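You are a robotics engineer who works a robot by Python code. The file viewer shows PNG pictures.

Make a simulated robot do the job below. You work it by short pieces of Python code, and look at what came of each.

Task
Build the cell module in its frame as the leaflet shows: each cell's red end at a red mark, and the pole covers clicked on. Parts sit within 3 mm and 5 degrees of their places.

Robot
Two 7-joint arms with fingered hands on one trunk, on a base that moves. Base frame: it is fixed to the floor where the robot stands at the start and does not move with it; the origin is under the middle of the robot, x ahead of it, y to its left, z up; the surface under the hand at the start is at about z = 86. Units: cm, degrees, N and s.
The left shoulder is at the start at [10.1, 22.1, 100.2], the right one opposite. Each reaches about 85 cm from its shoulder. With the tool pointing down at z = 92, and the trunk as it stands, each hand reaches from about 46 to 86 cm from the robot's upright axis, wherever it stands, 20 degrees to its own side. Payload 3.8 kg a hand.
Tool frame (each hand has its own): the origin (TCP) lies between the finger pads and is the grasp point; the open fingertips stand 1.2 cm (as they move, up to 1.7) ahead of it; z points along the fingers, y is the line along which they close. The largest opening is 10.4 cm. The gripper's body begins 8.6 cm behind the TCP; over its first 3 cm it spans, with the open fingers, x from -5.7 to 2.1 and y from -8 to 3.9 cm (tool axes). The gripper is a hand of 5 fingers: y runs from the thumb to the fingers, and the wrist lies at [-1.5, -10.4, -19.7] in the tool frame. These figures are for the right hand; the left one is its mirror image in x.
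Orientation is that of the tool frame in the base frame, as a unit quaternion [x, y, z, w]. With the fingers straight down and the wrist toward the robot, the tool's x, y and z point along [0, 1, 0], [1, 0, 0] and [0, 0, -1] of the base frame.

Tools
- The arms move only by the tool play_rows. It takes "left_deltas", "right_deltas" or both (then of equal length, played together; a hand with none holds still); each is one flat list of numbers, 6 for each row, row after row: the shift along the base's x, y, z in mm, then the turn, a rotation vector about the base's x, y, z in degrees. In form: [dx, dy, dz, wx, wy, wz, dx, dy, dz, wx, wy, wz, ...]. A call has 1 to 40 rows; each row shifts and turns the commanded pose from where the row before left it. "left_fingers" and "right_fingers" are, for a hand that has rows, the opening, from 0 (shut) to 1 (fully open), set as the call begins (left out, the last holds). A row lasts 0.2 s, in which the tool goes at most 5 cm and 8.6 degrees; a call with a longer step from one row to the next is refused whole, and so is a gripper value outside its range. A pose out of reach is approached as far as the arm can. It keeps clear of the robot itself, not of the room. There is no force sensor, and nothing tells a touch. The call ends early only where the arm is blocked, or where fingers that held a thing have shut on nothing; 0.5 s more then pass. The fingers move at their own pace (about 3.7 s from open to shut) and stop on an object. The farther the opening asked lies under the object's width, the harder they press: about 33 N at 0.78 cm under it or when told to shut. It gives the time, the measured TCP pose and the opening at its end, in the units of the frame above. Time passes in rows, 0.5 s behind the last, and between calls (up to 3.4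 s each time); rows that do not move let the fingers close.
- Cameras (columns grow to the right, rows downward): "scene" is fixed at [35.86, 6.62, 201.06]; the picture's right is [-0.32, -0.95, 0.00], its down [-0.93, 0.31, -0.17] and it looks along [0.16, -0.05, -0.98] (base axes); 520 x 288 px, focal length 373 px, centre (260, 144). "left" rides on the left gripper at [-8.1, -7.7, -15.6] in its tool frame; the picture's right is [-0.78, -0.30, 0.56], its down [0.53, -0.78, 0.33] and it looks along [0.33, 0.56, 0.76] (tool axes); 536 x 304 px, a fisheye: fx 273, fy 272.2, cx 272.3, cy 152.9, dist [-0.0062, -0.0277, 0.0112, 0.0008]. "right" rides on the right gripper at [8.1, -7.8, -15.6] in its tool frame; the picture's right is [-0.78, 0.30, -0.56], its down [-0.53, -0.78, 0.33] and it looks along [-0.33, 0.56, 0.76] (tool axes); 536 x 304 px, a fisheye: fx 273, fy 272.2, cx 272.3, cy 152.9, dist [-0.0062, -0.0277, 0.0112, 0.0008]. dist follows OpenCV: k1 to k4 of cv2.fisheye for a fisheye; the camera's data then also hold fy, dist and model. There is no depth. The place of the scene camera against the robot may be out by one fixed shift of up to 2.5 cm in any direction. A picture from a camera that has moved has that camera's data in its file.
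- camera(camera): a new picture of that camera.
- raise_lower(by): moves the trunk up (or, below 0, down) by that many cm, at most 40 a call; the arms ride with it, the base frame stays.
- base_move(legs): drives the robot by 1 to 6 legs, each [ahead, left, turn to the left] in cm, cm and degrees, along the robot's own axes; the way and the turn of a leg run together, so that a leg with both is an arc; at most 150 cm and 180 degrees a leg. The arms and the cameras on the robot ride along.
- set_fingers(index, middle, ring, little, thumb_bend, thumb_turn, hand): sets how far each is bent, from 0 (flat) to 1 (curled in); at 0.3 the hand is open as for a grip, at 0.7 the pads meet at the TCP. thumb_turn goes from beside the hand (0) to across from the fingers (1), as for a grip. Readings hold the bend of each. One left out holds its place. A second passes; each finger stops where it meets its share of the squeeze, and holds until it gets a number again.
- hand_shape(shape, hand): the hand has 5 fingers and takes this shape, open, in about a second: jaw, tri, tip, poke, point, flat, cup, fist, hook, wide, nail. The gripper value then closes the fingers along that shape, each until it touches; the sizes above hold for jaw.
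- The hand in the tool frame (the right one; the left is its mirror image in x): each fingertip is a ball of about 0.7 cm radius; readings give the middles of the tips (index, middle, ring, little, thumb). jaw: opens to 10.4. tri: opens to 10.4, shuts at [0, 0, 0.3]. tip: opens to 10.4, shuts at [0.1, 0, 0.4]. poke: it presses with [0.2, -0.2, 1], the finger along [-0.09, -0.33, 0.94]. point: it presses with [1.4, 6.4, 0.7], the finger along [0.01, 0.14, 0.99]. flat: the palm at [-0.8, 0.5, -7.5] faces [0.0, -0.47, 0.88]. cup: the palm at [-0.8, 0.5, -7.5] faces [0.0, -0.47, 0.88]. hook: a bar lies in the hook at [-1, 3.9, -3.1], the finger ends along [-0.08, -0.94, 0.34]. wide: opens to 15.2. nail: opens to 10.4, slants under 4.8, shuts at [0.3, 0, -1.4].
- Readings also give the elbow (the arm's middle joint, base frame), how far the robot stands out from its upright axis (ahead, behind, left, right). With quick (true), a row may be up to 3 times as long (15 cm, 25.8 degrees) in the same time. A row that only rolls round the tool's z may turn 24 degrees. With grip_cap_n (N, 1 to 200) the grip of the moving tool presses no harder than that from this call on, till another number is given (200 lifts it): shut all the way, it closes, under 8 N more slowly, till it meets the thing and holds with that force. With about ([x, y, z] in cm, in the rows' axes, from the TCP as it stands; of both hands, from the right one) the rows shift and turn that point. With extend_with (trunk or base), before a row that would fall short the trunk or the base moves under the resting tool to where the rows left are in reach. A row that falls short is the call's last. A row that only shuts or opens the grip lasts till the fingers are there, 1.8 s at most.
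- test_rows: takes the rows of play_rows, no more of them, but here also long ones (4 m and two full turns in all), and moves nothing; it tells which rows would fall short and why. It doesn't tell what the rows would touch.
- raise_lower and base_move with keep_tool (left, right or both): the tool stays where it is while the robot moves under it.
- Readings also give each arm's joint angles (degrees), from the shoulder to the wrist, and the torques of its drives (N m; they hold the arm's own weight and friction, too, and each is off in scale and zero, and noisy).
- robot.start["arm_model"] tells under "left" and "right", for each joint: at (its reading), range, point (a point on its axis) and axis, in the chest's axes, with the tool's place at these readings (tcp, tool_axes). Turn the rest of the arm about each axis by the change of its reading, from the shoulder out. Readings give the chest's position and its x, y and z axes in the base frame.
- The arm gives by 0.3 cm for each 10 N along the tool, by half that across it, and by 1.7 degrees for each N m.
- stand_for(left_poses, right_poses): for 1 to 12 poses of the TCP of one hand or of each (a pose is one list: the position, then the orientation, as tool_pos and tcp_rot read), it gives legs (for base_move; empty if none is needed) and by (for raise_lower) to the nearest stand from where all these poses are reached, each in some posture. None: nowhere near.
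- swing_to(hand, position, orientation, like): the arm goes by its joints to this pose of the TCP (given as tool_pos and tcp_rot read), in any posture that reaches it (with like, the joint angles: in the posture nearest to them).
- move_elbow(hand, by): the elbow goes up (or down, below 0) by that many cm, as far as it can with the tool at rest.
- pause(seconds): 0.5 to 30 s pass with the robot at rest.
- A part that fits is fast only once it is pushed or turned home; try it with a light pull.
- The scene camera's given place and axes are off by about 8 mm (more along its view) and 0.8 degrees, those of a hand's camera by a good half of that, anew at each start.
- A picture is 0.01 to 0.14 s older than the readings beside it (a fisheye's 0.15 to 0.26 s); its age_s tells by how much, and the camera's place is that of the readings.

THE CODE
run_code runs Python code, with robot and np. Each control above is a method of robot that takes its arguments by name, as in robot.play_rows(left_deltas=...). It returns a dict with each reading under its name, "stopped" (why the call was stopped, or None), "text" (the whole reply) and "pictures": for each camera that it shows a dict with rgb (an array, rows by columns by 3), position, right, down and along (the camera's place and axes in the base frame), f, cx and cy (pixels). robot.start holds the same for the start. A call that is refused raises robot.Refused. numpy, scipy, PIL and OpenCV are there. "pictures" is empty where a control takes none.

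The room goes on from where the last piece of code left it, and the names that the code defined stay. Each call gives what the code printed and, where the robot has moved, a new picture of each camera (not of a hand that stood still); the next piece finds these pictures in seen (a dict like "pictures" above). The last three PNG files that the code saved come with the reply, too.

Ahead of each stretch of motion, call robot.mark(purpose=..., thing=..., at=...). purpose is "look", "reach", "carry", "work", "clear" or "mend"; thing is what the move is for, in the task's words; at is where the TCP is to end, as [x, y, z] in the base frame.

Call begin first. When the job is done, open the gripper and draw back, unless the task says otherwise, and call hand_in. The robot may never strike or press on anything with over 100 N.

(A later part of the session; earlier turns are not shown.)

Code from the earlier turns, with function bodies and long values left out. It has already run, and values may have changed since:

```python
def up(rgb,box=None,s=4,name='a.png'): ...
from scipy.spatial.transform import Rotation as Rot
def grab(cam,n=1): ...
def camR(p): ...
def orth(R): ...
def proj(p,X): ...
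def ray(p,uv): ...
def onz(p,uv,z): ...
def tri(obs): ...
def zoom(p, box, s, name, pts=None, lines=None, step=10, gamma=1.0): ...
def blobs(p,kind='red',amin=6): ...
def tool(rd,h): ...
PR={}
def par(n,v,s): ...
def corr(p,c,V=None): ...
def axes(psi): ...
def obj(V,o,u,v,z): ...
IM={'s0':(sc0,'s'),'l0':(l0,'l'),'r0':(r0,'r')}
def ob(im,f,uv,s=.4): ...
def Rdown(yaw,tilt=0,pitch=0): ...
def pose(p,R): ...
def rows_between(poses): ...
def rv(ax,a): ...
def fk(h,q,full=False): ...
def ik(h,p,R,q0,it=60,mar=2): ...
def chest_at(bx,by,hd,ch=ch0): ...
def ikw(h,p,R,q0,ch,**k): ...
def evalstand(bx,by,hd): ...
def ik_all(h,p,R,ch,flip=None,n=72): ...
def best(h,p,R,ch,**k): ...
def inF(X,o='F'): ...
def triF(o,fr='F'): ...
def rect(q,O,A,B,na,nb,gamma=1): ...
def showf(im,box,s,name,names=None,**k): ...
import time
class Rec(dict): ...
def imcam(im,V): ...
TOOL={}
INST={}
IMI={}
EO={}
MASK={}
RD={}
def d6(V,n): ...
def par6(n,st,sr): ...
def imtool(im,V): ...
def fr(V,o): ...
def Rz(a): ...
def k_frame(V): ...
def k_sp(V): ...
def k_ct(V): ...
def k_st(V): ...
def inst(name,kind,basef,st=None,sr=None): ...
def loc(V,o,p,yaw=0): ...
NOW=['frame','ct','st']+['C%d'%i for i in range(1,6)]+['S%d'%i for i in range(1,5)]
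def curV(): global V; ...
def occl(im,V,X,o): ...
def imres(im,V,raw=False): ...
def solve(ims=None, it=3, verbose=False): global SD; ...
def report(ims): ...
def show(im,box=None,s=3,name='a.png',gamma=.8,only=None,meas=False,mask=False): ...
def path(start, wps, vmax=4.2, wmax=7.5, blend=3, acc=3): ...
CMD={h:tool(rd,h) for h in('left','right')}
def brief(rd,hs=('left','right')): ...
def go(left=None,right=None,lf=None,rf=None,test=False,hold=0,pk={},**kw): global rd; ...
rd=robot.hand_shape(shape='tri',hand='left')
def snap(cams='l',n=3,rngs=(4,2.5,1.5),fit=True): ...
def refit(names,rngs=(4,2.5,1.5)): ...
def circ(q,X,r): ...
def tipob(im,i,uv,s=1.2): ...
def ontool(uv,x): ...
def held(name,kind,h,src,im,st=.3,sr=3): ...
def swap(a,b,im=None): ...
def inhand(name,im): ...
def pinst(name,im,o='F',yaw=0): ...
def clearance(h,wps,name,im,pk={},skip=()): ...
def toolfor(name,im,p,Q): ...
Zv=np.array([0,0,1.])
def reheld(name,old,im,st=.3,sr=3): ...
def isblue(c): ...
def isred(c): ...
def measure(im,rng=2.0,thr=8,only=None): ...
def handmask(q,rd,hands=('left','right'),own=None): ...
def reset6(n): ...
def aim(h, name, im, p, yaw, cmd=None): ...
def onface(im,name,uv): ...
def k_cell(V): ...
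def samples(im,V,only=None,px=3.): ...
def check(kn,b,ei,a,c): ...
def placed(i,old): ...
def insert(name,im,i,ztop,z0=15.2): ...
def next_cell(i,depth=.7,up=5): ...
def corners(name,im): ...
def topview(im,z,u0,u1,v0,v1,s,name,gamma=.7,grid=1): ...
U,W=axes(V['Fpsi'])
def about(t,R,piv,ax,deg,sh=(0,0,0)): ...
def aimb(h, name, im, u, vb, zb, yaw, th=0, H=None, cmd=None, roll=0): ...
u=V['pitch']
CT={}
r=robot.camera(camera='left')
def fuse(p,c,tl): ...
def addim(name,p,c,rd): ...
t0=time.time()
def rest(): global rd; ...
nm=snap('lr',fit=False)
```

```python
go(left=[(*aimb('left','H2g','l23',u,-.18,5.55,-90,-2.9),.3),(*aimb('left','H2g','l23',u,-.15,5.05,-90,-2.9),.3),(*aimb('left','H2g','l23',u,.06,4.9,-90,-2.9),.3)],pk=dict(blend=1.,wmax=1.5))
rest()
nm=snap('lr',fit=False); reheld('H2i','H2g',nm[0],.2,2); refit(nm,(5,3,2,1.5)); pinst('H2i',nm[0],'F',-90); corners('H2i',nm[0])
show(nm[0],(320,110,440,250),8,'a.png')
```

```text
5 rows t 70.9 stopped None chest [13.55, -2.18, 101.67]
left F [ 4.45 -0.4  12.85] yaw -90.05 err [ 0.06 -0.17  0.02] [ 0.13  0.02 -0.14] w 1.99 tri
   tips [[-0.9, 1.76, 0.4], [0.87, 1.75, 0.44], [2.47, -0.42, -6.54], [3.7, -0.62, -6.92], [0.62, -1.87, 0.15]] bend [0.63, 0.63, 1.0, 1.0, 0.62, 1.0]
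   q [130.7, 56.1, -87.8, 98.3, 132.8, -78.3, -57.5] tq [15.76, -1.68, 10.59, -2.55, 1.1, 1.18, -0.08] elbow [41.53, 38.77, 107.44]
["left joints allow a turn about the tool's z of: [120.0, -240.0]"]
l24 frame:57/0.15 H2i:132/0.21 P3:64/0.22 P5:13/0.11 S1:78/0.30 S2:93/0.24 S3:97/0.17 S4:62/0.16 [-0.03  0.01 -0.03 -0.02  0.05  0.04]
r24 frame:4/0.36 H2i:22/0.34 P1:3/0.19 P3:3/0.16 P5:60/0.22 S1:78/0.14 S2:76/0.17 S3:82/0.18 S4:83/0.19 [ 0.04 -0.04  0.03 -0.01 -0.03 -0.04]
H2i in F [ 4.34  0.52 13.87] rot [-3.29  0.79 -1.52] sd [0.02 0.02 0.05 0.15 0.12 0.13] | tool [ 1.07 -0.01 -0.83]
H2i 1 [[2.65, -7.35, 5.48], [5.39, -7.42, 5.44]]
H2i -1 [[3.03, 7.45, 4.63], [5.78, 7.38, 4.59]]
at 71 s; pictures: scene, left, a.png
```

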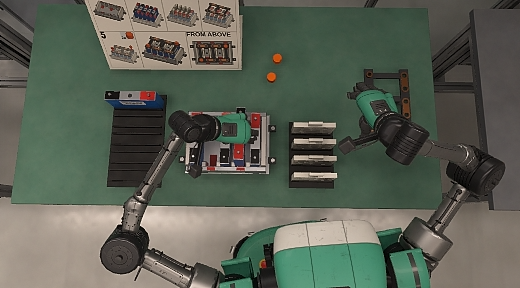

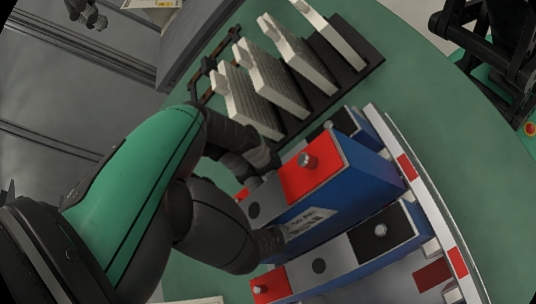

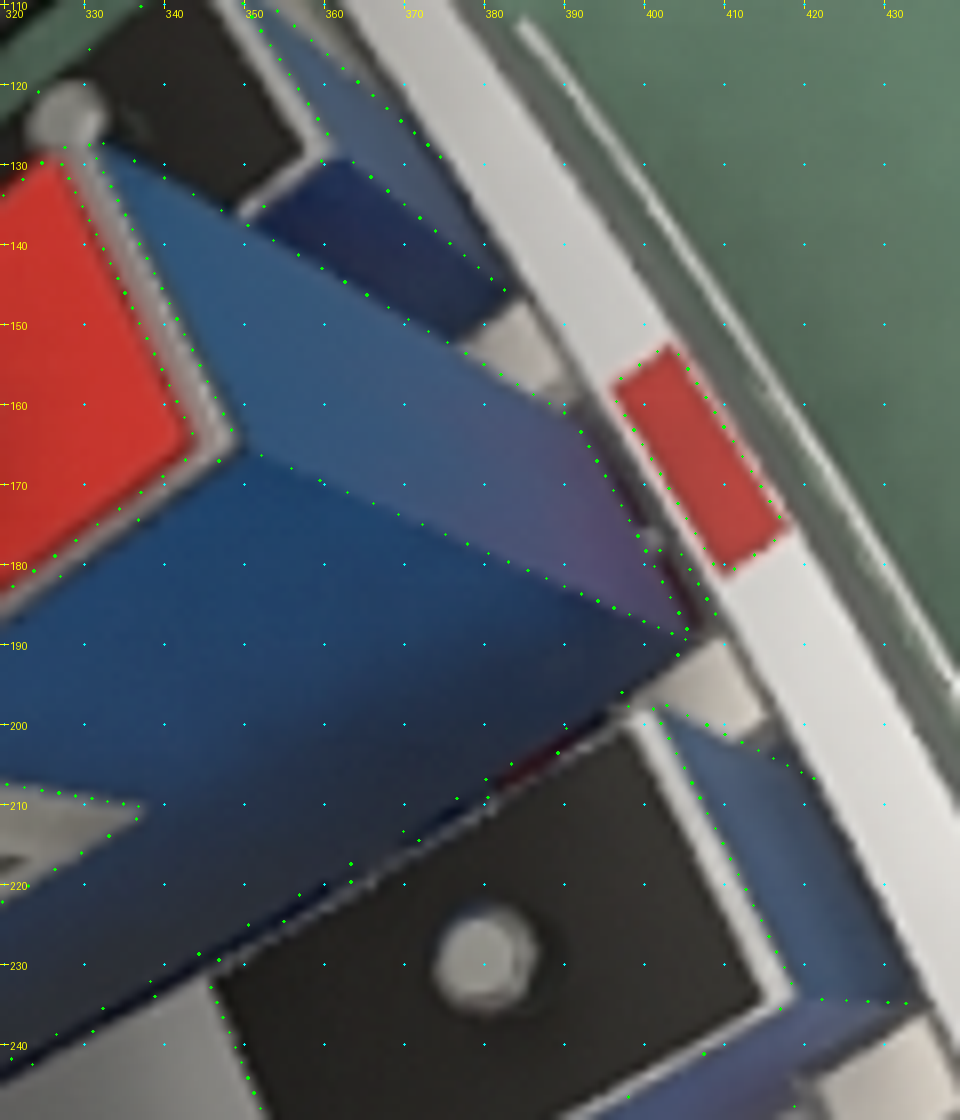

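```python
t,R=CMD['left']; pb=obj(V,'F',4.4,7.42,4.6)
A=about(t,R,pb,Zv,1.15,.02*W); B=about(*A,pb,U,3.0,-.3*Zv+.02*W)
go(left=[(*A,.15),(*B,.35)],pk=dict(blend=.8,wmax=1.2))
rest()
nm=snap('lr',fit=False); reheld('H2j','H2i',nm[0],.2,2); refit(nm,(6,4,3,2,1.5)); pinst('H2j',nm[0],'F',-90); corners('H2j',nm[0])
show(nm[0],(320,110,440,250),8,'a.png')
```

```text
5 rows t 72.8 stopped None chest [13.58, -2.18, 101.66]
left F [ 4.5  -0.86 12.3 ] yaw -88.78 err [-0.05 -0.25  0.18] [-0.18 -0.17  0.09] w 1.99 tri
   tips [[-0.9, 1.76, 0.4], [0.87, 1.75, 0.44], [2.47, -0.42, -6.54], [3.7, -0.62, -6.92], [0.62, -1.87, 0.15]] bend [0.63, 0.63, 1.0, 1.0, 0.62, 1.0]
   q [130.3, 59.1, -87.4, 103.1, 130.6, -74.5, -56.5] tq [14.96, -1.25, 10.79, -2.86, 1.08, 1.3, -0.09] elbow [40.08, 39.98, 106.85]
["left joints allow a turn about the tool's z of: [130.0, -230.0]"]
l25 frame:49/0.07 H2j:129/0.22 P3:65/0.31 P5:19/0.20 S1:78/0.30 S2:95/0.22 S3:96/0.19 S4:55/0.25 [ 0.   -0.05 -0.01 -0.03 -0.11  0.01]
r25 frame:5/0.34 H2j:33/0.53 P3:1/0.22 P5:68/0.22 S1:78/0.13 S2:76/0.15 S3:83/0.24 S4:83/0.21 [ 0.03 -0.05  0.05  0.   -0.02 -0.  ]
H2j in F [ 4.52  0.07 13.26] rot [-0.76  0.91  0.11] sd [0.02 0.02 0.05 0.12 0.11 0.13] | tool [ 1.07 -0.01 -0.84]
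H2j 1 [[3.02, -7.46, 4.53], [5.76, -7.46, 4.49]]
H2j -1 [[2.99, 7.36, 4.34], [5.73, 7.36, 4.29]]
at 73 s; pictures: scene, left, a.png
```

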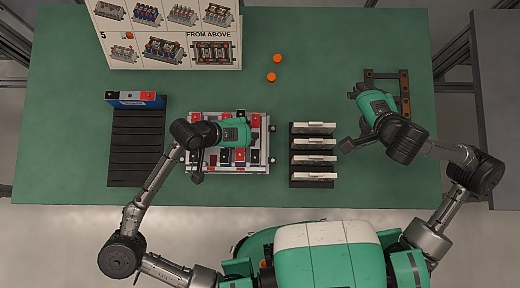

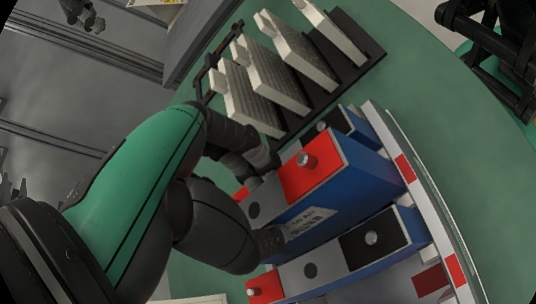

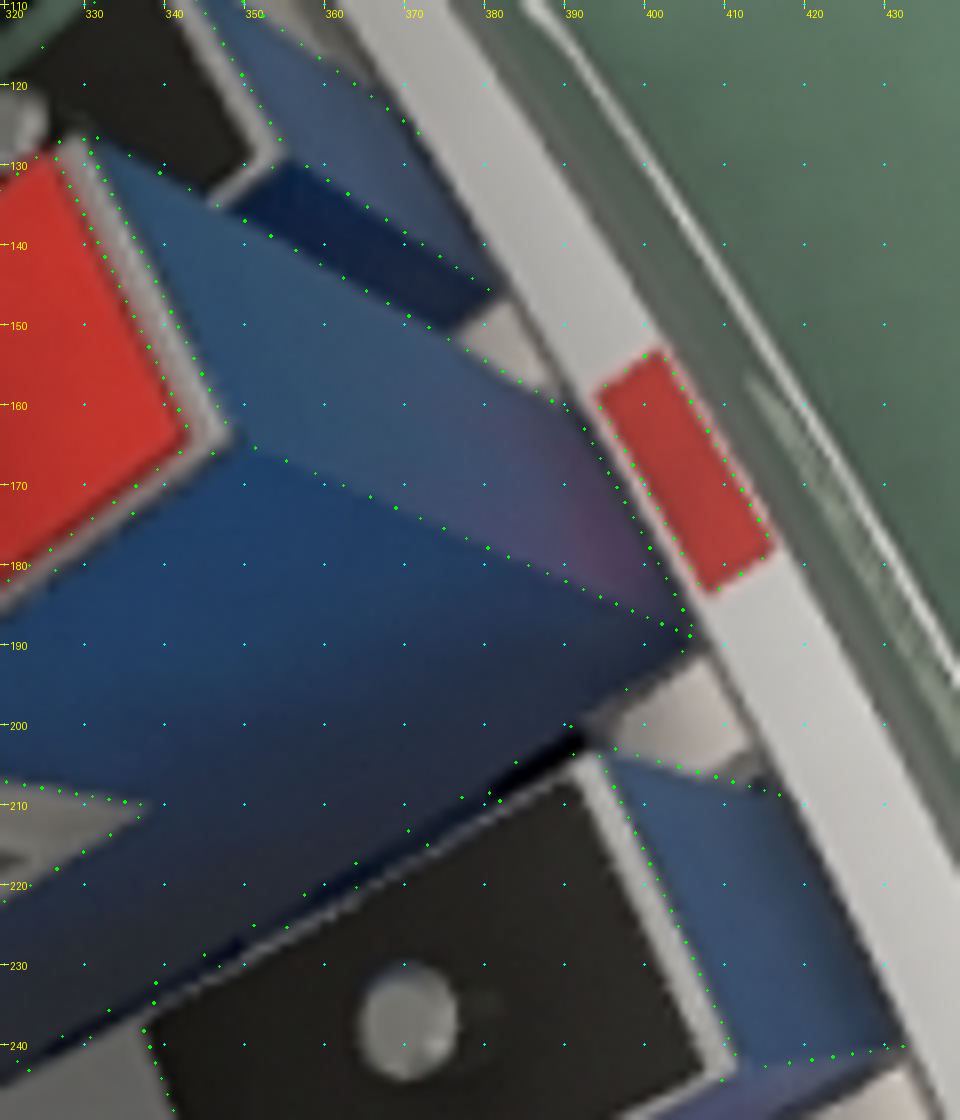

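```python
robot.mark(purpose="carry",thing="cell",at=[float(x) for x in CMD['left'][0]-2.45*Zv])
go(left=[(*aim('left','H2j',nm[0],[u,0,z],-90),s) for z,s in ((12.7,.6),(10.8,.8))],pk=dict(blend=1.2))
nm=snap('lr',fit=False); reheld('H2k','H2j',nm[0],.2,2); refit(nm,(6,4,3,2,1.5)); pinst('H2k',nm[0],'F',-90); corners('H2k',nm[0])
show(nm[1],(0,40,130,170),7,'a.png')
e=inF(INST['H2k'][1](V,nm[0])[0]); assert abs(e[0]-V['pitch'])<.25 and e[2]<11.1
go(left=[],lf=0,grip_cap_n=1.5,hold=2)
nm=snap('lr',fit=False); reheld('H2l','H2k',nm[0],[.15,.15,.8],1.); refit(nm,(9,6,4,3,2,1.5)); pinst('H2l',nm[0],'F',-90)
show(nm[0],(160,40,460,304),4,'b.png')
```

```text
5 rows t 74.5 stopped None chest [13.57, -2.18, 101.66]
left F [ 4.39 -0.75  9.73] yaw -89.28 err [ 0.03 -0.09  0.09] [-0.03 -0.21 -0.27] w 1.94 tri
   tips [[-0.93, 1.62, 0.43], [0.93, 1.72, 0.34], [2.47, -0.42, -6.54], [3.7, -0.62, -6.92], [0.53, -1.83, 0.21]] bend [0.63, 0.63, 1.0, 1.0, 0.62, 1.0]
   q [127.0, 61.3, -87.5, 105.7, 129.5, -71.5, -58.8] tq [14.77, -1.87, 10.94, -2.46, 1.03, 1.24, -0.11] elbow [40.06, 40.32, 105.62]
["left joints allow a turn about the tool's z of: [130.0, -220.0]"]
l26 frame:64/0.16 H2k:106/0.22 P3:60/0.21 P5:39/0.22 S1:74/0.28 S2:96/0.31 S3:92/0.21 S4:43/0.18 [-0.13  0.04  0.11 -0.03  0.01  0.05]
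r26 frame:5/0.25 C1:1/0.65 H2k:26/0.63 P5:56/0.25 S1:78/0.15 S2:76/0.14 S3:83/0.21 S4:83/0.21 [ 0.04 -0.04  0.03  0.01 -0.04  0.  ]
H2k in F [ 4.26 -0.05 10.95] rot [ 0.2  -1.01 -0.42] sd [0.02 0.02 0.05 0.24 0.16 0.14] | tool [ 1.06 -0.02 -0.85]
H2k 1 [[2.99, -7.42, 2.05], [5.73, -7.44, 2.1]]
H2k -1 [[3.1, 7.39, 2.1], [5.84, 7.37, 2.15]]
3 rows t 75.6 stopped None chest [13.48, -2.11, 101.52]
left F [ 4.33 -0.8  10.18] yaw -89.31 err [-0.04 -0.13  0.54] [ 0.1  -0.3  -0.27] w 2.21 tri
   tips [[-0.89, 1.75, 0.37], [0.9, 1.49, 0.25], [2.54, -0.5, -6.36], [3.57, -0.67, -6.88], [0.31, -2.07, 0.32]] bend [0.61, 0.65, 1.0, 1.0, 0.61, 1.0]
   q [127.2, 61.3, -87.3, 105.5, 129.7, -71.7, -58.7] tq [11.33, -2.09, 6.87, -0.65, 0.51, 0.2, 0.01] elbow [39.96, 40.5, 105.56]
["left joints allow a turn about the tool's z of: [130.0, -220.0]"]
l27 frame:54/0.11 H2l:21/0.22 P3:64/0.29 P5:36/0.18 S1:72/0.28 S2:98/0.28 S3:91/0.18 S4:45/0.25 [-0.08 -0.09 -0.04 -0.02 -0.08  0.07]
r27 frame:5/0.14 C1:1/0.51 H2l:5/0.21 P3:6/0.43 P5:55/0.22 S1:78/0.13 S2:75/0.17 S3:81/0.22 S4:83/0.24 [ 0.02 -0.05  0.02  0.02 -0.04 -0.02]
H2l in F [ 4.22 -0.02 11.42] rot [ 0.22 -1.12 -0.21] sd [0.03 0.04 0.06 0.65 0.43 0.27] | tool [ 1.12 -0.1  -1.04]
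at 76 s; pictures: scene, left, a.png, b.png
```

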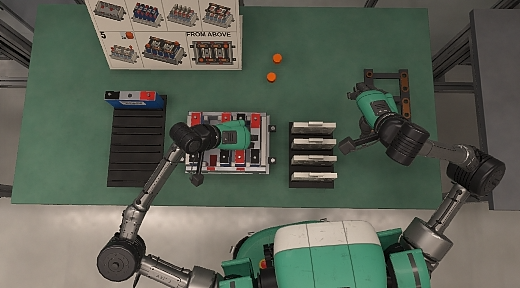

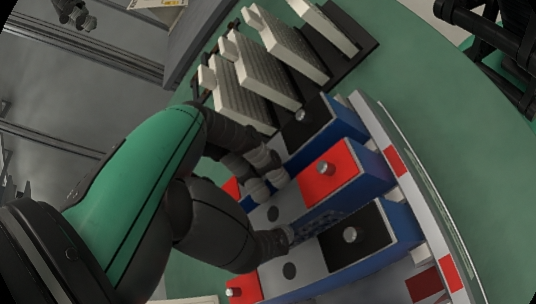

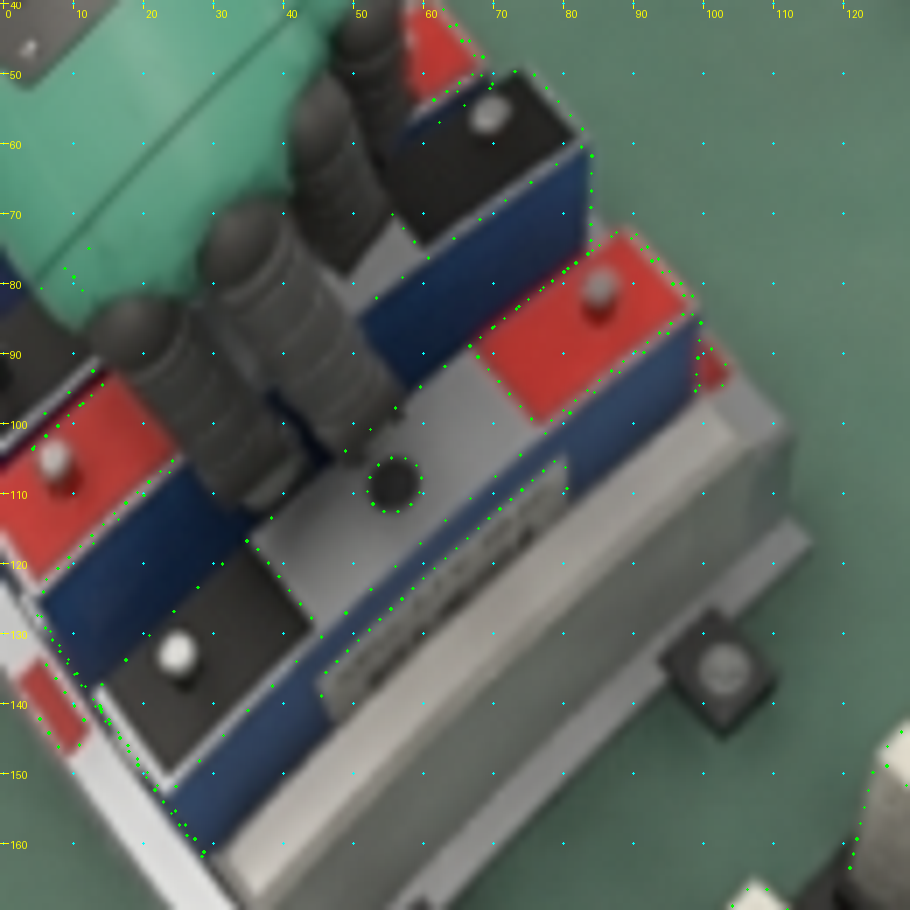

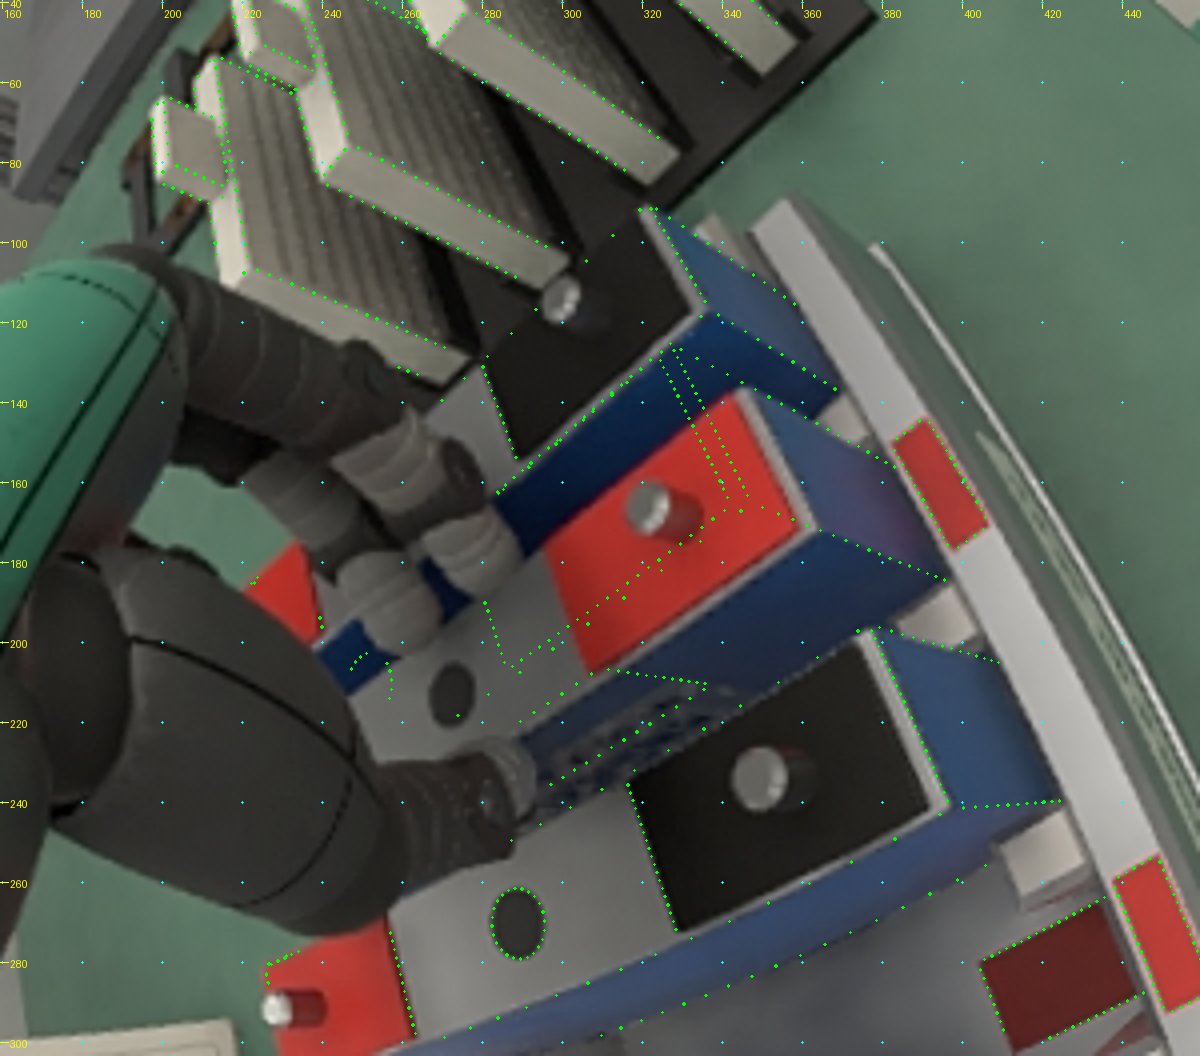

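```python
def placed(i,old,im=None):
    yaw=90 if i%2 else -90
    inst('P%d'%i,k_cell,lambda V,im:loc(V,'F',[(i-3)*V['pitch'],0,V['ch']],yaw),[.15,.1,.1],[.3,.2,.7]); swap(old,'P%d'%i,im)
placed(4,'H2l',nm[0]); refit(nm); pinst('P4',nm[0],'F',-90)
assert len(imres(nm[0],V,True)['P4'])>60
psi=V['Fpsi']
t,R=CMD['left']
robot.mark(purpose="clear",thing="cell",at=[float(x) for x in t+4*Zv])
def next_cell(i,depth=.7):
    t,R=CMD['left']; g=obj(V,'C',0,(3-i)*V['cp']+.05,V['ch']-depth); h=obj(V,'F',0,0,14)[2]
    robot.mark(purpose="reach",thing="cell",at=[float(x) for x in g])
    go(left=[(t+2*Zv,R,2.),(np.r_[t[:2],h],R,2.5),(np.r_[g[:2],h],Rdown(psi)),(g+2*Zv,Rdown(psi),2),(g,Rdown(psi),1.)],pk=dict(blend=2),lf=.35,grip_cap_n=22)
next_cell(1,.42)
nm=snap('lrs'); pinst('P4',nm[0],'F',-90); e=inF(imtool(nm[0],V)[0],'C')-[0,2*V['cp'],V['ch']]; print(e)
assert abs(e[0])<.3 and abs(e[1])<.45 and abs(e[2]+.42)<.15
go(left=[],lf=0)
nm=snap('l',fit=False); held('H1',k_cell,'left','C1',nm[0]); refit(nm); pinst('H1',nm[0],'C')
```

```text
l27 frame:54/0.10 P4:89/0.21 P3:63/0.29 P5:37/0.19 S1:73/0.27 S2:98/0.27 S3:91/0.19 S4:45/0.26 [-0.08 -0.09 -0.04 -0.02 -0.06  0.07]
r27 frame:4/0.19 C1:1/0.36 P4:25/0.43 P3:5/0.40 P5:55/0.22 S1:78/0.13 S2:75/0.18 S3:82/0.22 S4:82/0.23 [ 0.02 -0.05  0.02  0.02 -0.04  0.01]
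P4 in F [ 4.32 -0.    9.5 ] rot [ 0.06 -0.05 -0.44] sd [0.01 0.01 0.02 0.22 0.14 0.13] | tool [ 0.67 -0.12  0.83]
20 rows t 80.7 stopped None chest [13.64, -2.03, 101.36]
left F [-28.04  12.11   9.3 ] yaw -0.10 err [-0.06 -0.12  0.23] [ 0.15 -0.38 -0.1 ] w 3.66 tri
   tips [[-0.81, 2.56, 0.36], [0.84, 2.49, 0.32], [2.57, -0.71, -5.56], [3.57, -0.75, -6.18], [0.06, -2.62, 0.4]] bend [0.55, 0.56, 0.95, 0.96, 0.55, 1.0]
   q [133.2, 55.8, -102.9, 58.3, 103.9, -66.7, -9.8] tq [14.4, -4.19, 6.92, -1.1, 0.12, 0.58, -0.09] elbow [41.68, 38.77, 107.1]
["left joints allow a turn about the tool's z of: [30.0, -110.0]"]
l28 frame:4/0.45 C1:134/0.23 P1:1/1.77 [-0.05 -0.03 -0.09  0.03 -0.08  0.03]
r28 frame:5/0.24 C1:1/0.57 P4:49/0.34 P1:41/0.22 P3:60/0.20 P5:60/0.15 S1:78/0.16 S2:75/0.15 S3:82/0.22 S4:83/0.24 [ 0.05 -0.03 -0.   -0.04 -0.02 -0.01]
s28 frame:7/0.50 C1:14/0.23 P4:11/0.30 P1:13/0.29 P3:15/0.27 P5:12/0.30 S1:26/0.28 S2:23/0.24 S3:30/0.36 S4:36/0.29 
P4 in F [4.33 0.   9.49] rot [ 0.04 -0.04 -0.49] sd [0.01 0.01 0.02 0.21 0.12 0.11] | tool [-32.35 -11.99  -0.24]
[-0.02497199 -0.17225007 -0.3439557 ]
1 rows t 82.2 stopped None chest [13.65, -2.04, 101.36]
left F [-28.    12.12   9.29] yaw -0.19 err [-0.02 -0.11  0.22] [ 0.15 -0.38 -0.19] w 2.18 tri
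   tips [[-0.8, 1.98, 0.4], [0.95, 1.9, 0.43], [2.47, -0.67, -6.01], [3.61, -0.79, -6.62], [0.08, -1.7, 0.23]] bend [0.61, 0.61, 0.98, 0.99, 0.62, 1.0]
   q [133.2, 55.9, -102.9, 58.4, 104.0, -66.6, -9.8] tq [14.82, -3.91, 7.04, -1.22, -0.02, 0.67, -0.1] elbow [41.68, 38.77, 107.1]
["left joints allow a turn about the tool's z of: [30.0, -110.0]"]
l29 frame:2/0.12 H1:127/0.20 P1:2/0.82 [-0.02  0.03 -0.02  0.02 -0.   -0.02]
H1 in C [-0.04 11.18  9.53] rot [-0.19 -0.17 -0.12] sd [0.02 0.02 0.05 0.18 0.15 0.14] | tool [-0.02  0.15 -0.33]
at 82 s; pictures: scene, left
```

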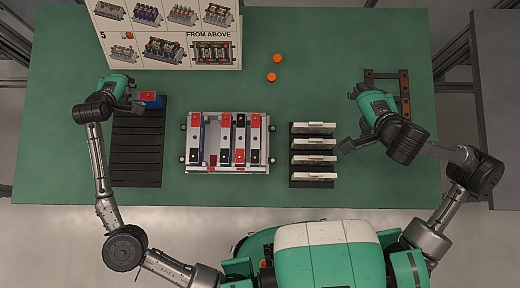

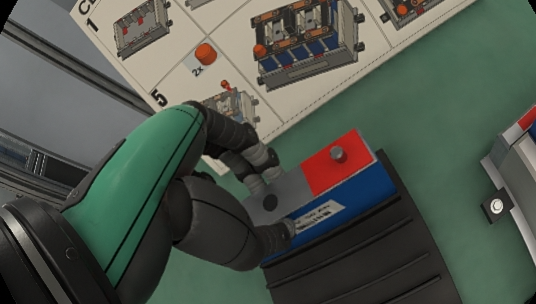

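```python
p0,R0=CMD['left']; u=-V['pitch']
hv=aimb('left','H1',nm[0],u,-.2,6.35,-90,-2.6)
wps=[(p0+2*Zv,R0,1.1),(p0+12*Zv+3*U-4*W,Rdown(psi-15),2.6),(obj(V,'F',u+.1,0.3,21.4),hv[1],2.8),(hv[0]+4.3*Zv,hv[1],1.4),(*hv,1.6)]
clearance('left',wps,'H1',nm[0],pk=dict(wmax=6.5,blend=2.5))
robot.mark(purpose="carry",thing="cell",at=[float(x) for x in obj(V,'F',u,0,10)])
go(left=wps,pk=dict(wmax=6.5,blend=2.5),hold=1)
nm=snap('lrs',fit=False); reheld('H1b','H1',nm[0]); refit(nm,(5,3,2,1.5)); pinst('H1b',nm[0],'F',-90); corners('H1b',nm[0])
show(nm[0],(160,40,460,304),4,'a.png',meas=True)
```

```text
clear ct:-0.6 ct:-0.8 ct:-0.2 ct:1.1 ct:2.9 ct:5.1 ct:7.4 frame:7.6 P1:7.1 P1:6.0 P1:4.7 P1:3.8 P1:3.3 P1:3.3 P1:3.3 P1:2.6 P1:2.2 P1:2.0 P1:2.0 P1:2.2 P1:2.5 P3:1.7 P3:1.3 P3:1.3 frame:1.2 frame:0.9
26 rows t 88.3 stopped None chest [13.53, -2.25, 101.58]
left F [-4.22  0.02 15.06] yaw -89.66 err [ 0.04 -0.13  0.13] [ 0.04 -0.11  0.24] w 2.04 tri
   tips [[-0.8, 1.98, 0.4], [0.95, 1.9, 0.43], [2.51, -0.43, -6.6], [3.71, -0.59, -7.04], [0.08, -1.69, 0.35]] bend [0.61, 0.61, 1.0, 1.0, 0.63, 1.0]
   q [129.5, 51.4, -85.9, 76.6, 135.2, -100.1, -61.8] tq [17.77, -1.58, 9.71, -1.58, 1.41, 0.48, 0.06] elbow [43.18, 37.01, 107.64]
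["left joints allow a turn about the tool's z of: [30.0, -220.0]"]
l30 frame:16/0.13 H1b:125/0.14 P4:77/0.28 P1:54/0.27 P3:10/0.38 P5:30/0.22 S1:71/0.26 S2:65/0.21 S3:72/0.43 S4:40/0.17 [ 0.11 -0.02 -0.08  0.06  0.05 -0.03]
r30 frame:4/0.24 H1b:12/0.52 P4:50/0.31 P3:58/0.26 P5:61/0.14 S1:77/0.17 S2:77/0.18 S3:82/0.21 S4:83/0.18 [-0.05 -0.   -0.03 -0.04  0.04 -0.03]
s30 frame:4/0.61 H1b:13/0.29 P4:11/0.30 P1:5/0.30 P3:10/0.25 P5:11/0.33 S1:25/0.27 S2:23/0.24 S3:30/0.36 S4:36/0.30 
H1b in F [-4.17  0.1  15.21] rot [-1.09  0.91  0.21] sd [0.02 0.02 0.05 0.17 0.12 0.13] | tool [ 0.    0.16 -0.21]
H1b 1 [[-5.65, -7.48, 6.51], [-2.91, -7.47, 6.47]]
H1b -1 [[-5.71, 7.33, 6.23], [-2.97, 7.34, 6.19]]
at 88 s; pictures: scene, left, a.png
```

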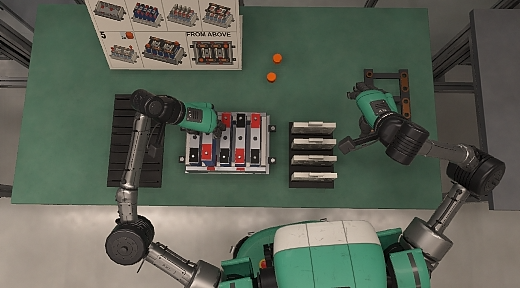

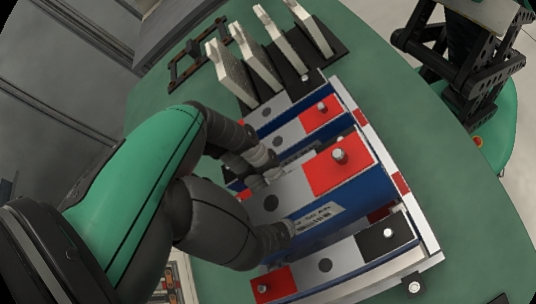

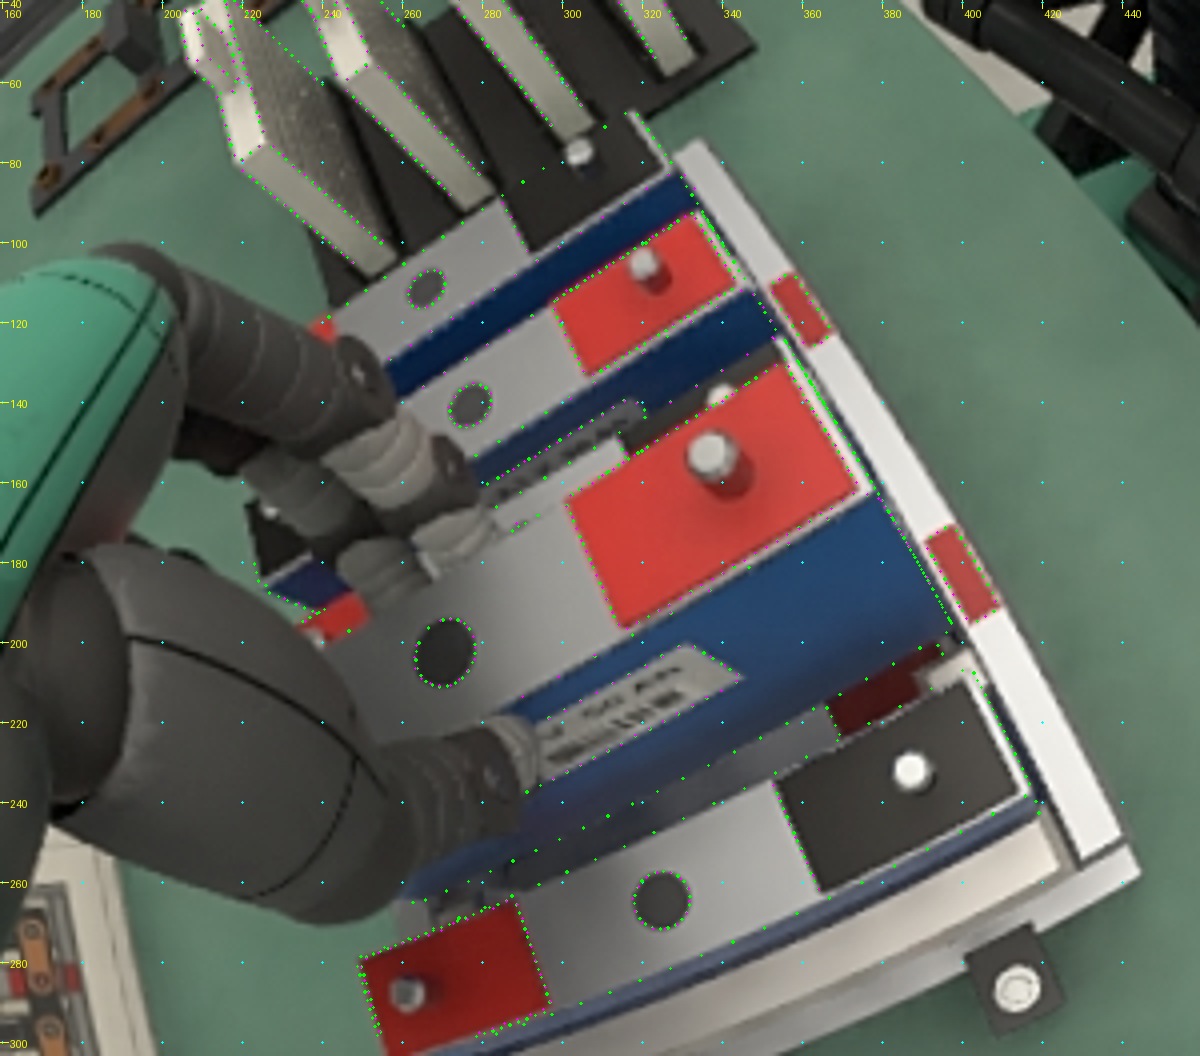

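```python
seq=[(-.18,5.75,-2.5,.5),(-.15,5.1,-2.5,.4),(.1,4.95,-2.5,.3),(.1,4.4,-1,.4),(.04,3.8,0,.6)]
go(left=[(*aimb('left','H1b',nm[0],u,vb,zb,-90,th,roll=.5),s) for vb,zb,th,s in seq],pk=dict(blend=1.,wmax=1.8))
nm=snap('lr',fit=False); reheld('H1c','H1b',nm[0],.2,2); refit(nm,(6,4,3,2,1.5)); pinst('H1c',nm[0],'F',-90); corners('H1c',nm[0])
show(nm[0],(160,40,460,304),4,'a.png')
```

```text
8 rows t 90.3 stopped None chest [13.54, -2.25, 101.58]
left F [-4.32 -0.04 12.72] yaw -90.01 err [-0.01 -0.14  0.17] [-0.04 -0.11  0.12] w 2.04 tri
   tips [[-0.8, 1.98, 0.4], [0.95, 1.9, 0.43], [2.51, -0.43, -6.6], [3.71, -0.59, -7.04], [0.08, -1.69, 0.35]] bend [0.61, 0.61, 1.0, 1.0, 0.63, 1.0]
   q [126.8, 53.9, -85.6, 80.1, 134.1, -97.3, -63.4] tq [16.65, -1.76, 10.08, -1.09, 1.48, 0.53, 0.07] elbow [42.32, 37.65, 106.55]
["left joints allow a turn about the tool's z of: [30.0, -230.0]"]
l31 frame:19/0.11 H1c:121/0.17 P4:72/0.19 P1:60/0.20 P3:12/0.37 P5:31/0.20 S1:71/0.20 S2:67/0.20 S3:55/0.25 S4:32/0.11 [-0.    0.03 -0.02  0.04 -0.03  0.02]
r31 frame:3/0.30 H1c:11/0.25 P4:50/0.33 P1:1/0.41 P3:62/0.28 P5:62/0.17 S1:78/0.15 S2:76/0.17 S3:82/0.24 S4:82/0.19 [-0.08 -0.   -0.02 -0.03  0.03 -0.02]
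H1c in F [-4.26 -0.01 12.96] rot [-0.38  1.32 -0.38] sd [0.02 0.02 0.05 0.16 0.17 0.14] | tool [ 0.    0.15 -0.23]
H1c 1 [[-5.88, -7.46, 4.18], [-3.14, -7.48, 4.12]]
H1c -1 [[-5.78, 7.35, 4.08], [-3.04, 7.33, 4.02]]
at 90 s; pictures: scene, left, a.png
```

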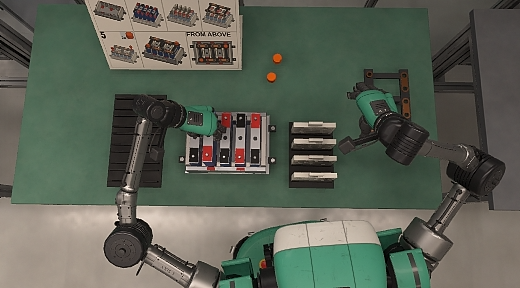

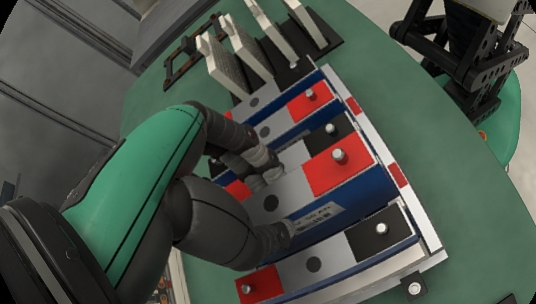

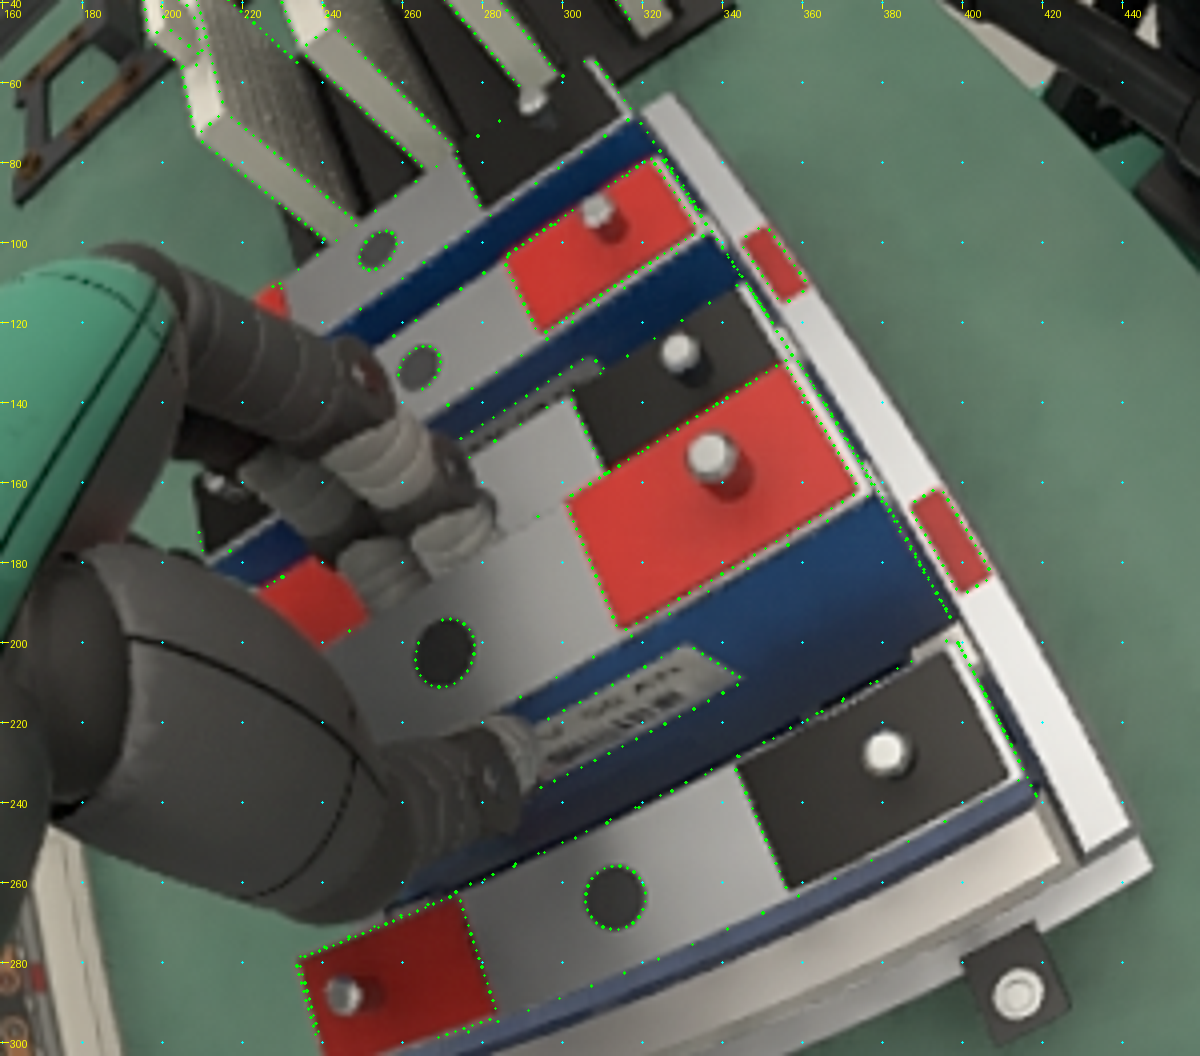

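```python
t,R=CMD['left']
go(left=[(t-2.62*Zv+.03*W,R,1.)],pk=dict(blend=1.2))
assert abs(tool(rd,'left')[0][2]-CMD['left'][0][2])<.5
go(left=[],lf=0,grip_cap_n=1.5,hold=1)
nm=snap('lr',fit=False); placed(2,'H1c',nm[0]); refit(nm); pinst('P2',nm[0],'F',-90)
show(nm[0],(160,40,460,304),4,'a.png')
```

```text
4 rows t 91.4 stopped None chest [13.54, -2.25, 101.58]
left F [-4.47 -0.06 10.18] yaw -89.90 err [-0.16 -0.2   0.25] [-0.16 -0.13  0.24] w 2.04 tri
   tips [[-0.8, 1.98, 0.4], [0.95, 1.9, 0.43], [2.51, -0.43, -6.6], [3.71, -0.59, -7.04], [0.08, -1.69, 0.35]] bend [0.61, 0.61, 1.0, 1.0, 0.63, 1.0]
   q [123.9, 55.5, -85.7, 82.8, 132.8, -94.7, -64.5] tq [17.23, -1.06, 10.18, -0.97, 1.43, 0.45, 0.01] elbow [42.13, 38.56, 105.49]
["left joints allow a turn about the tool's z of: [60.0, -240.0]"]
2 rows t 92.3 stopped None chest [13.38, -2.09, 101.58]
left F [-4.24 -0.07 10.55] yaw -90.01 err [ 0.07 -0.2   0.62] [ 0.07 -0.09  0.13] w 2.13 tri
   tips [[-0.89, 1.65, 0.31], [0.88, 1.54, 0.3], [2.53, -0.41, -6.49], [3.71, -0.59, -7.04], [0.07, -1.28, 0.17]] bend [0.63, 0.64, 1.0, 1.0, 0.63, 1.0]
   q [124.2, 55.3, -85.5, 82.5, 133.0, -94.9, -64.4] tq [12.98, -1.75, 6.93, -0.96, 0.4, -0.03, 0.02] elbow [42.3, 38.18, 105.88]
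["left joints allow a turn about the tool's z of: [60.0, -240.0]"]
l32 frame:18/0.18 P2:86/0.14 P4:75/0.27 P1:50/0.26 P3:31/0.34 P5:36/0.18 S1:70/0.26 S2:62/0.19 S3:36/0.16 S4:24/0.14 [ 0.11  0.05  0.03 -0.06  0.06  0.05]
r32 frame:4/0.25 P2:9/0.12 P4:48/0.33 P1:2/0.13 P3:57/0.28 P5:58/0.16 S1:78/0.17 S2:77/0.19 S3:81/0.26 S4:83/0.20 [ 0.14  0.03 -0.01 -0.06 -0.05 -0.03]
P2 in F [-4.29  0.02  9.46] rot [-0.01  0.25  0.02] sd [0.01 0.02 0.03 0.19 0.17 0.16] | tool [0.08 0.04 1.09]
at 92 s; pictures: scene, left, a.png
```

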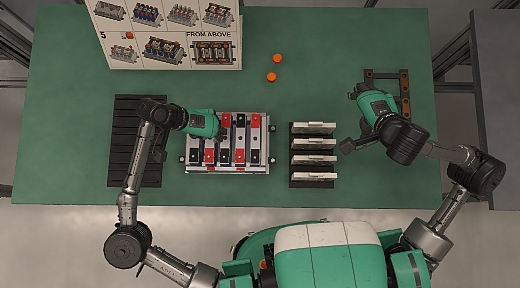

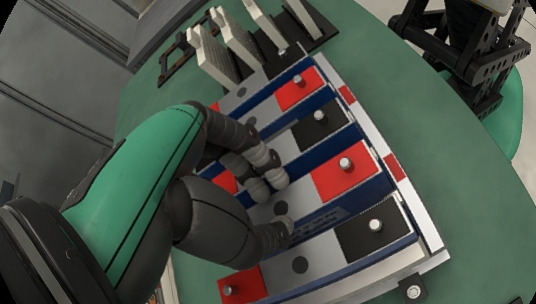

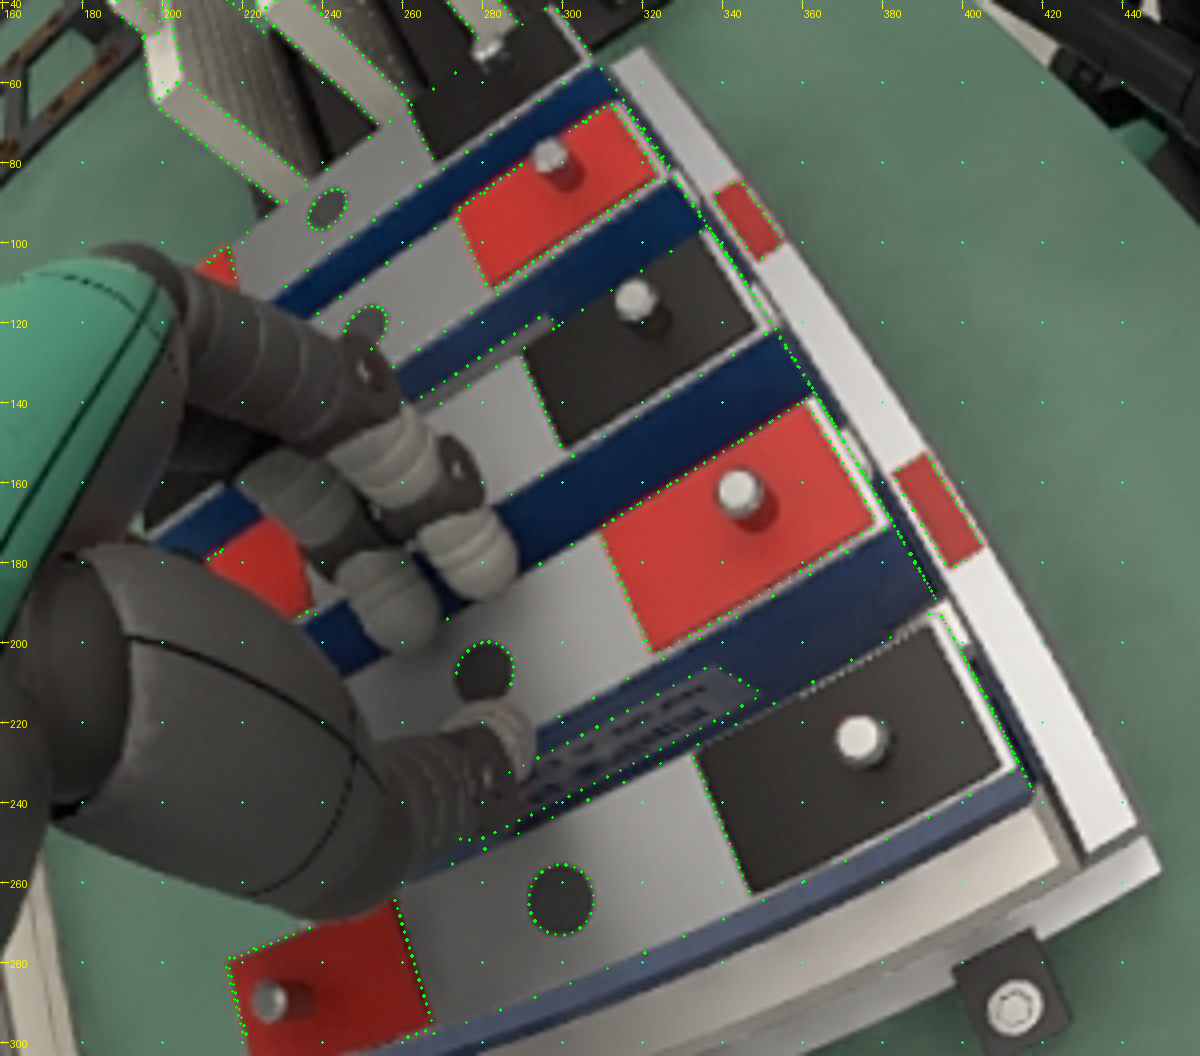

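```python
psi=V['Fpsi']; U,W=axes(psi)
t,R=CMD['left']; park=(obj(V,'F',-25,-6,19),Rdown(psi-55,0,-22))
wl=[(t+2.5*Zv,R,2),(t+5*Zv-2*U,R,2.5),park]
go(left=wl,test=True)
def camat(c,t,R):
    q=dict(IM[c+'1'][0]); q['position']=t+R@CT[c][0]; q['right'],q['down'],q['along']=(R@CT[c][1]).T; return corr(q,c,V)
q=camat('l',*park); print(inF(q['position']))
for p in ((-6.5,-6,9.5),(-6.5,6,9.5),(6.5,-6,9.5),(6.5,6,9.5),(-6.5,6,21),(6.5,-6,21),(6.5,6,21),(-8.6,-5.6,11),(-4,-8,5)): print(p,proj(q,obj(V,'F',*p)).round())
for i,j in ((4,1),(3,2),(2,3),(1,4)):
    v=(2.5-i)*V['sp']; u=(j-2.5)*V['pitch']
    seq=[CMD['right'],CMD['right'],(obj(V,'S',0,v,15),Rdown(psi)),(obj(V,'S',0,v,10.8),Rdown(psi)),(obj(V,'S',0,v,23),Rdown(psi)),(obj(V,'F',u,0,23),Rdown(psi+90)),(obj(V,'F',u,0,21),Rdown(psi+90,6)),(obj(V,'F',u,0,21),Rdown(psi+90,-6)),(obj(V,'F',u,0,10.8),Rdown(psi+90))]
    sl=[CMD['left']]+[park]*(len(seq)-1)
    print(i,j,robot.test_rows(right_deltas=rows_between(seq),left_deltas=rows_between(sl))['text'].split('\n')[0])
```

```text
TEST 12 rows: every row is in reach
[-30.81500712 -19.51987876  30.25437288]
(-6.5, -6, 9.5) [[380. 110.]]
(-6.5, 6, 9.5) [[307. 125.]]
(6.5, -6, 9.5) [[390.  53.]]
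(6.5, 6, 9.5) [[330.  72.]]
(-6.5, 6, 21) [[257.  68.]]
(6.5, -6, 21) [[353.  -8.]]
(6.5, 6, 21) [[291.  22.]]
(-8.6, -5.6, 11) [[369. 114.]]
(-4, -8, 5) [[408. 118.]]
4 1 right hand would fall short: row 2, 3, 4, 5, 6, 7, 8 (row 2: the arm would meet the robot's body; short by 2.5 cm and 1.0 degrees; another posture of the arm reaches the last pose; with extend_with the robot looks for a place from which the rows are in reach)
3 2 right hand would fall short: row 5, 6, 7, 8 (row 5: joint 7 at its end (1 is at the shoulder); short by 4.4 cm and 14.0 degrees; another posture of the arm reaches the last pose; with extend_with the robot looks for a place from which the rows are in reach)
2 3 right hand would fall short: row 5, 6, 7, 8 (row 5: joint 7 at its end (1 is at the shoulder); short by 3.6 cm and 14.0 degrees; another posture of the arm reaches the last pose; with extend_with the robot looks for a place from which the rows are in reach)
1 4 right hand would fall short: row 5, 6, 7, 8 (row 5: joint 7 at its end (1 is at the shoulder); short by 3.0 cm and 14.0 degrees; another posture of the arm reaches the last pose; with extend_with the robot looks for a place from which the rows are in reach)
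at 92 s; pictures: scene
```

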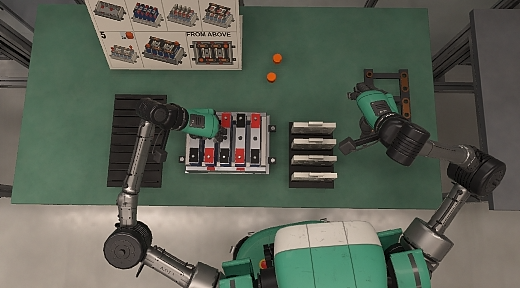

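```python
import re
def short(t):
    t=t.split('\n')[0]
    if 'every row' in t: return 'ok'
    m=re.search(r'row ([\d, ]+) \(row \d+: (.*?); short by ([\d.]+) cm and ([\d.]+)',t)
    return '%s|%s|%s|%s'%(m.group(1).replace(' ',''),m.group(2)[:7]+m.group(2)[-5:] if 'joint' not in m.group(2) else m.group(2)[:11],m.group(3),m.group(4)) if m else t
t0=time.time()
for i,j in ((4,1),(3,2),(2,3),(1,4)):
    v=(2.5-i)*V['sp']; u=(j-2.5)*V['pitch']
    seq=[CMD['right'],CMD['right'],(obj(V,'S',0,v,15),Rdown(psi)),(obj(V,'S',0,v,10.8),Rdown(psi)),(obj(V,'S',0,v,22),Rdown(psi)),(obj(V,'F',u,0,22),Rdown(psi-90)),(obj(V,'F',u,0,10.8),Rdown(psi-90))]
    sl=[CMD['left']]+[(park[0]-15*U,park[1])]*(len(seq)-1)
    print('R-90',i,j,short(robot.test_rows(right_deltas=rows_between(seq),left_deltas=rows_between(sl))['text']))
    seq[0]=seq[1]=CMD['left']; sr=[CMD['right']]+[(obj(V,'F',52,10,15),Rdown(psi))]*(len(seq)-1)
    print('L-90',i,j,short(robot.test_rows(left_deltas=rows_between(seq),right_deltas=rows_between(sr))['text']))
print(time.time()-t0)
chn=(np.array(rd['chest position']),np.array(rd['chest axes']).T)
for u,z in ((-6.5,22),(-6.5,10.8),(6.5,22),(6.5,10.8)):
    Q,m,el=ik_all('right',obj(V,'F',u,0,z),Rdown(psi+90),chn)
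    print(u,z,[(int(mm),inF(e).round().astype(int).tolist(),int(q[6])) for q,mm,e in list(zip(Q,m,el))[::2] if mm>0])
print(rd['robot x, y, heading'],inF(np.array([58,-43.3,88])))
```

```text
R-90 4 1 1,2,3,4,5,6|joint 6 at |9.0|10.0
L-90 4 1 2,3,4|the arm body|3.8|10.0
R-90 3 2 1,2,3,4,5,6|joint 6 at |9.0|10.0
L-90 3 2 ok
R-90 2 3 1,2,3,4,5,6|joint 6 at |9.0|10.0
L-90 2 3 ok
R-90 1 4 1,2,3,4,5,6|joint 6 at |9.0|10.0
L-90 1 4 ok
13.460172891616821
Traceback (most recent call last):
  File "code47", line 19, in <module>
    Q,m,el=ik_all('right',obj(V,'F',u,0,z),Rdown(psi+90),chn)
    ^^^^^^
TypeError: cannot unpack non-iterable NoneType object
at 92 s; pictures: scene
```

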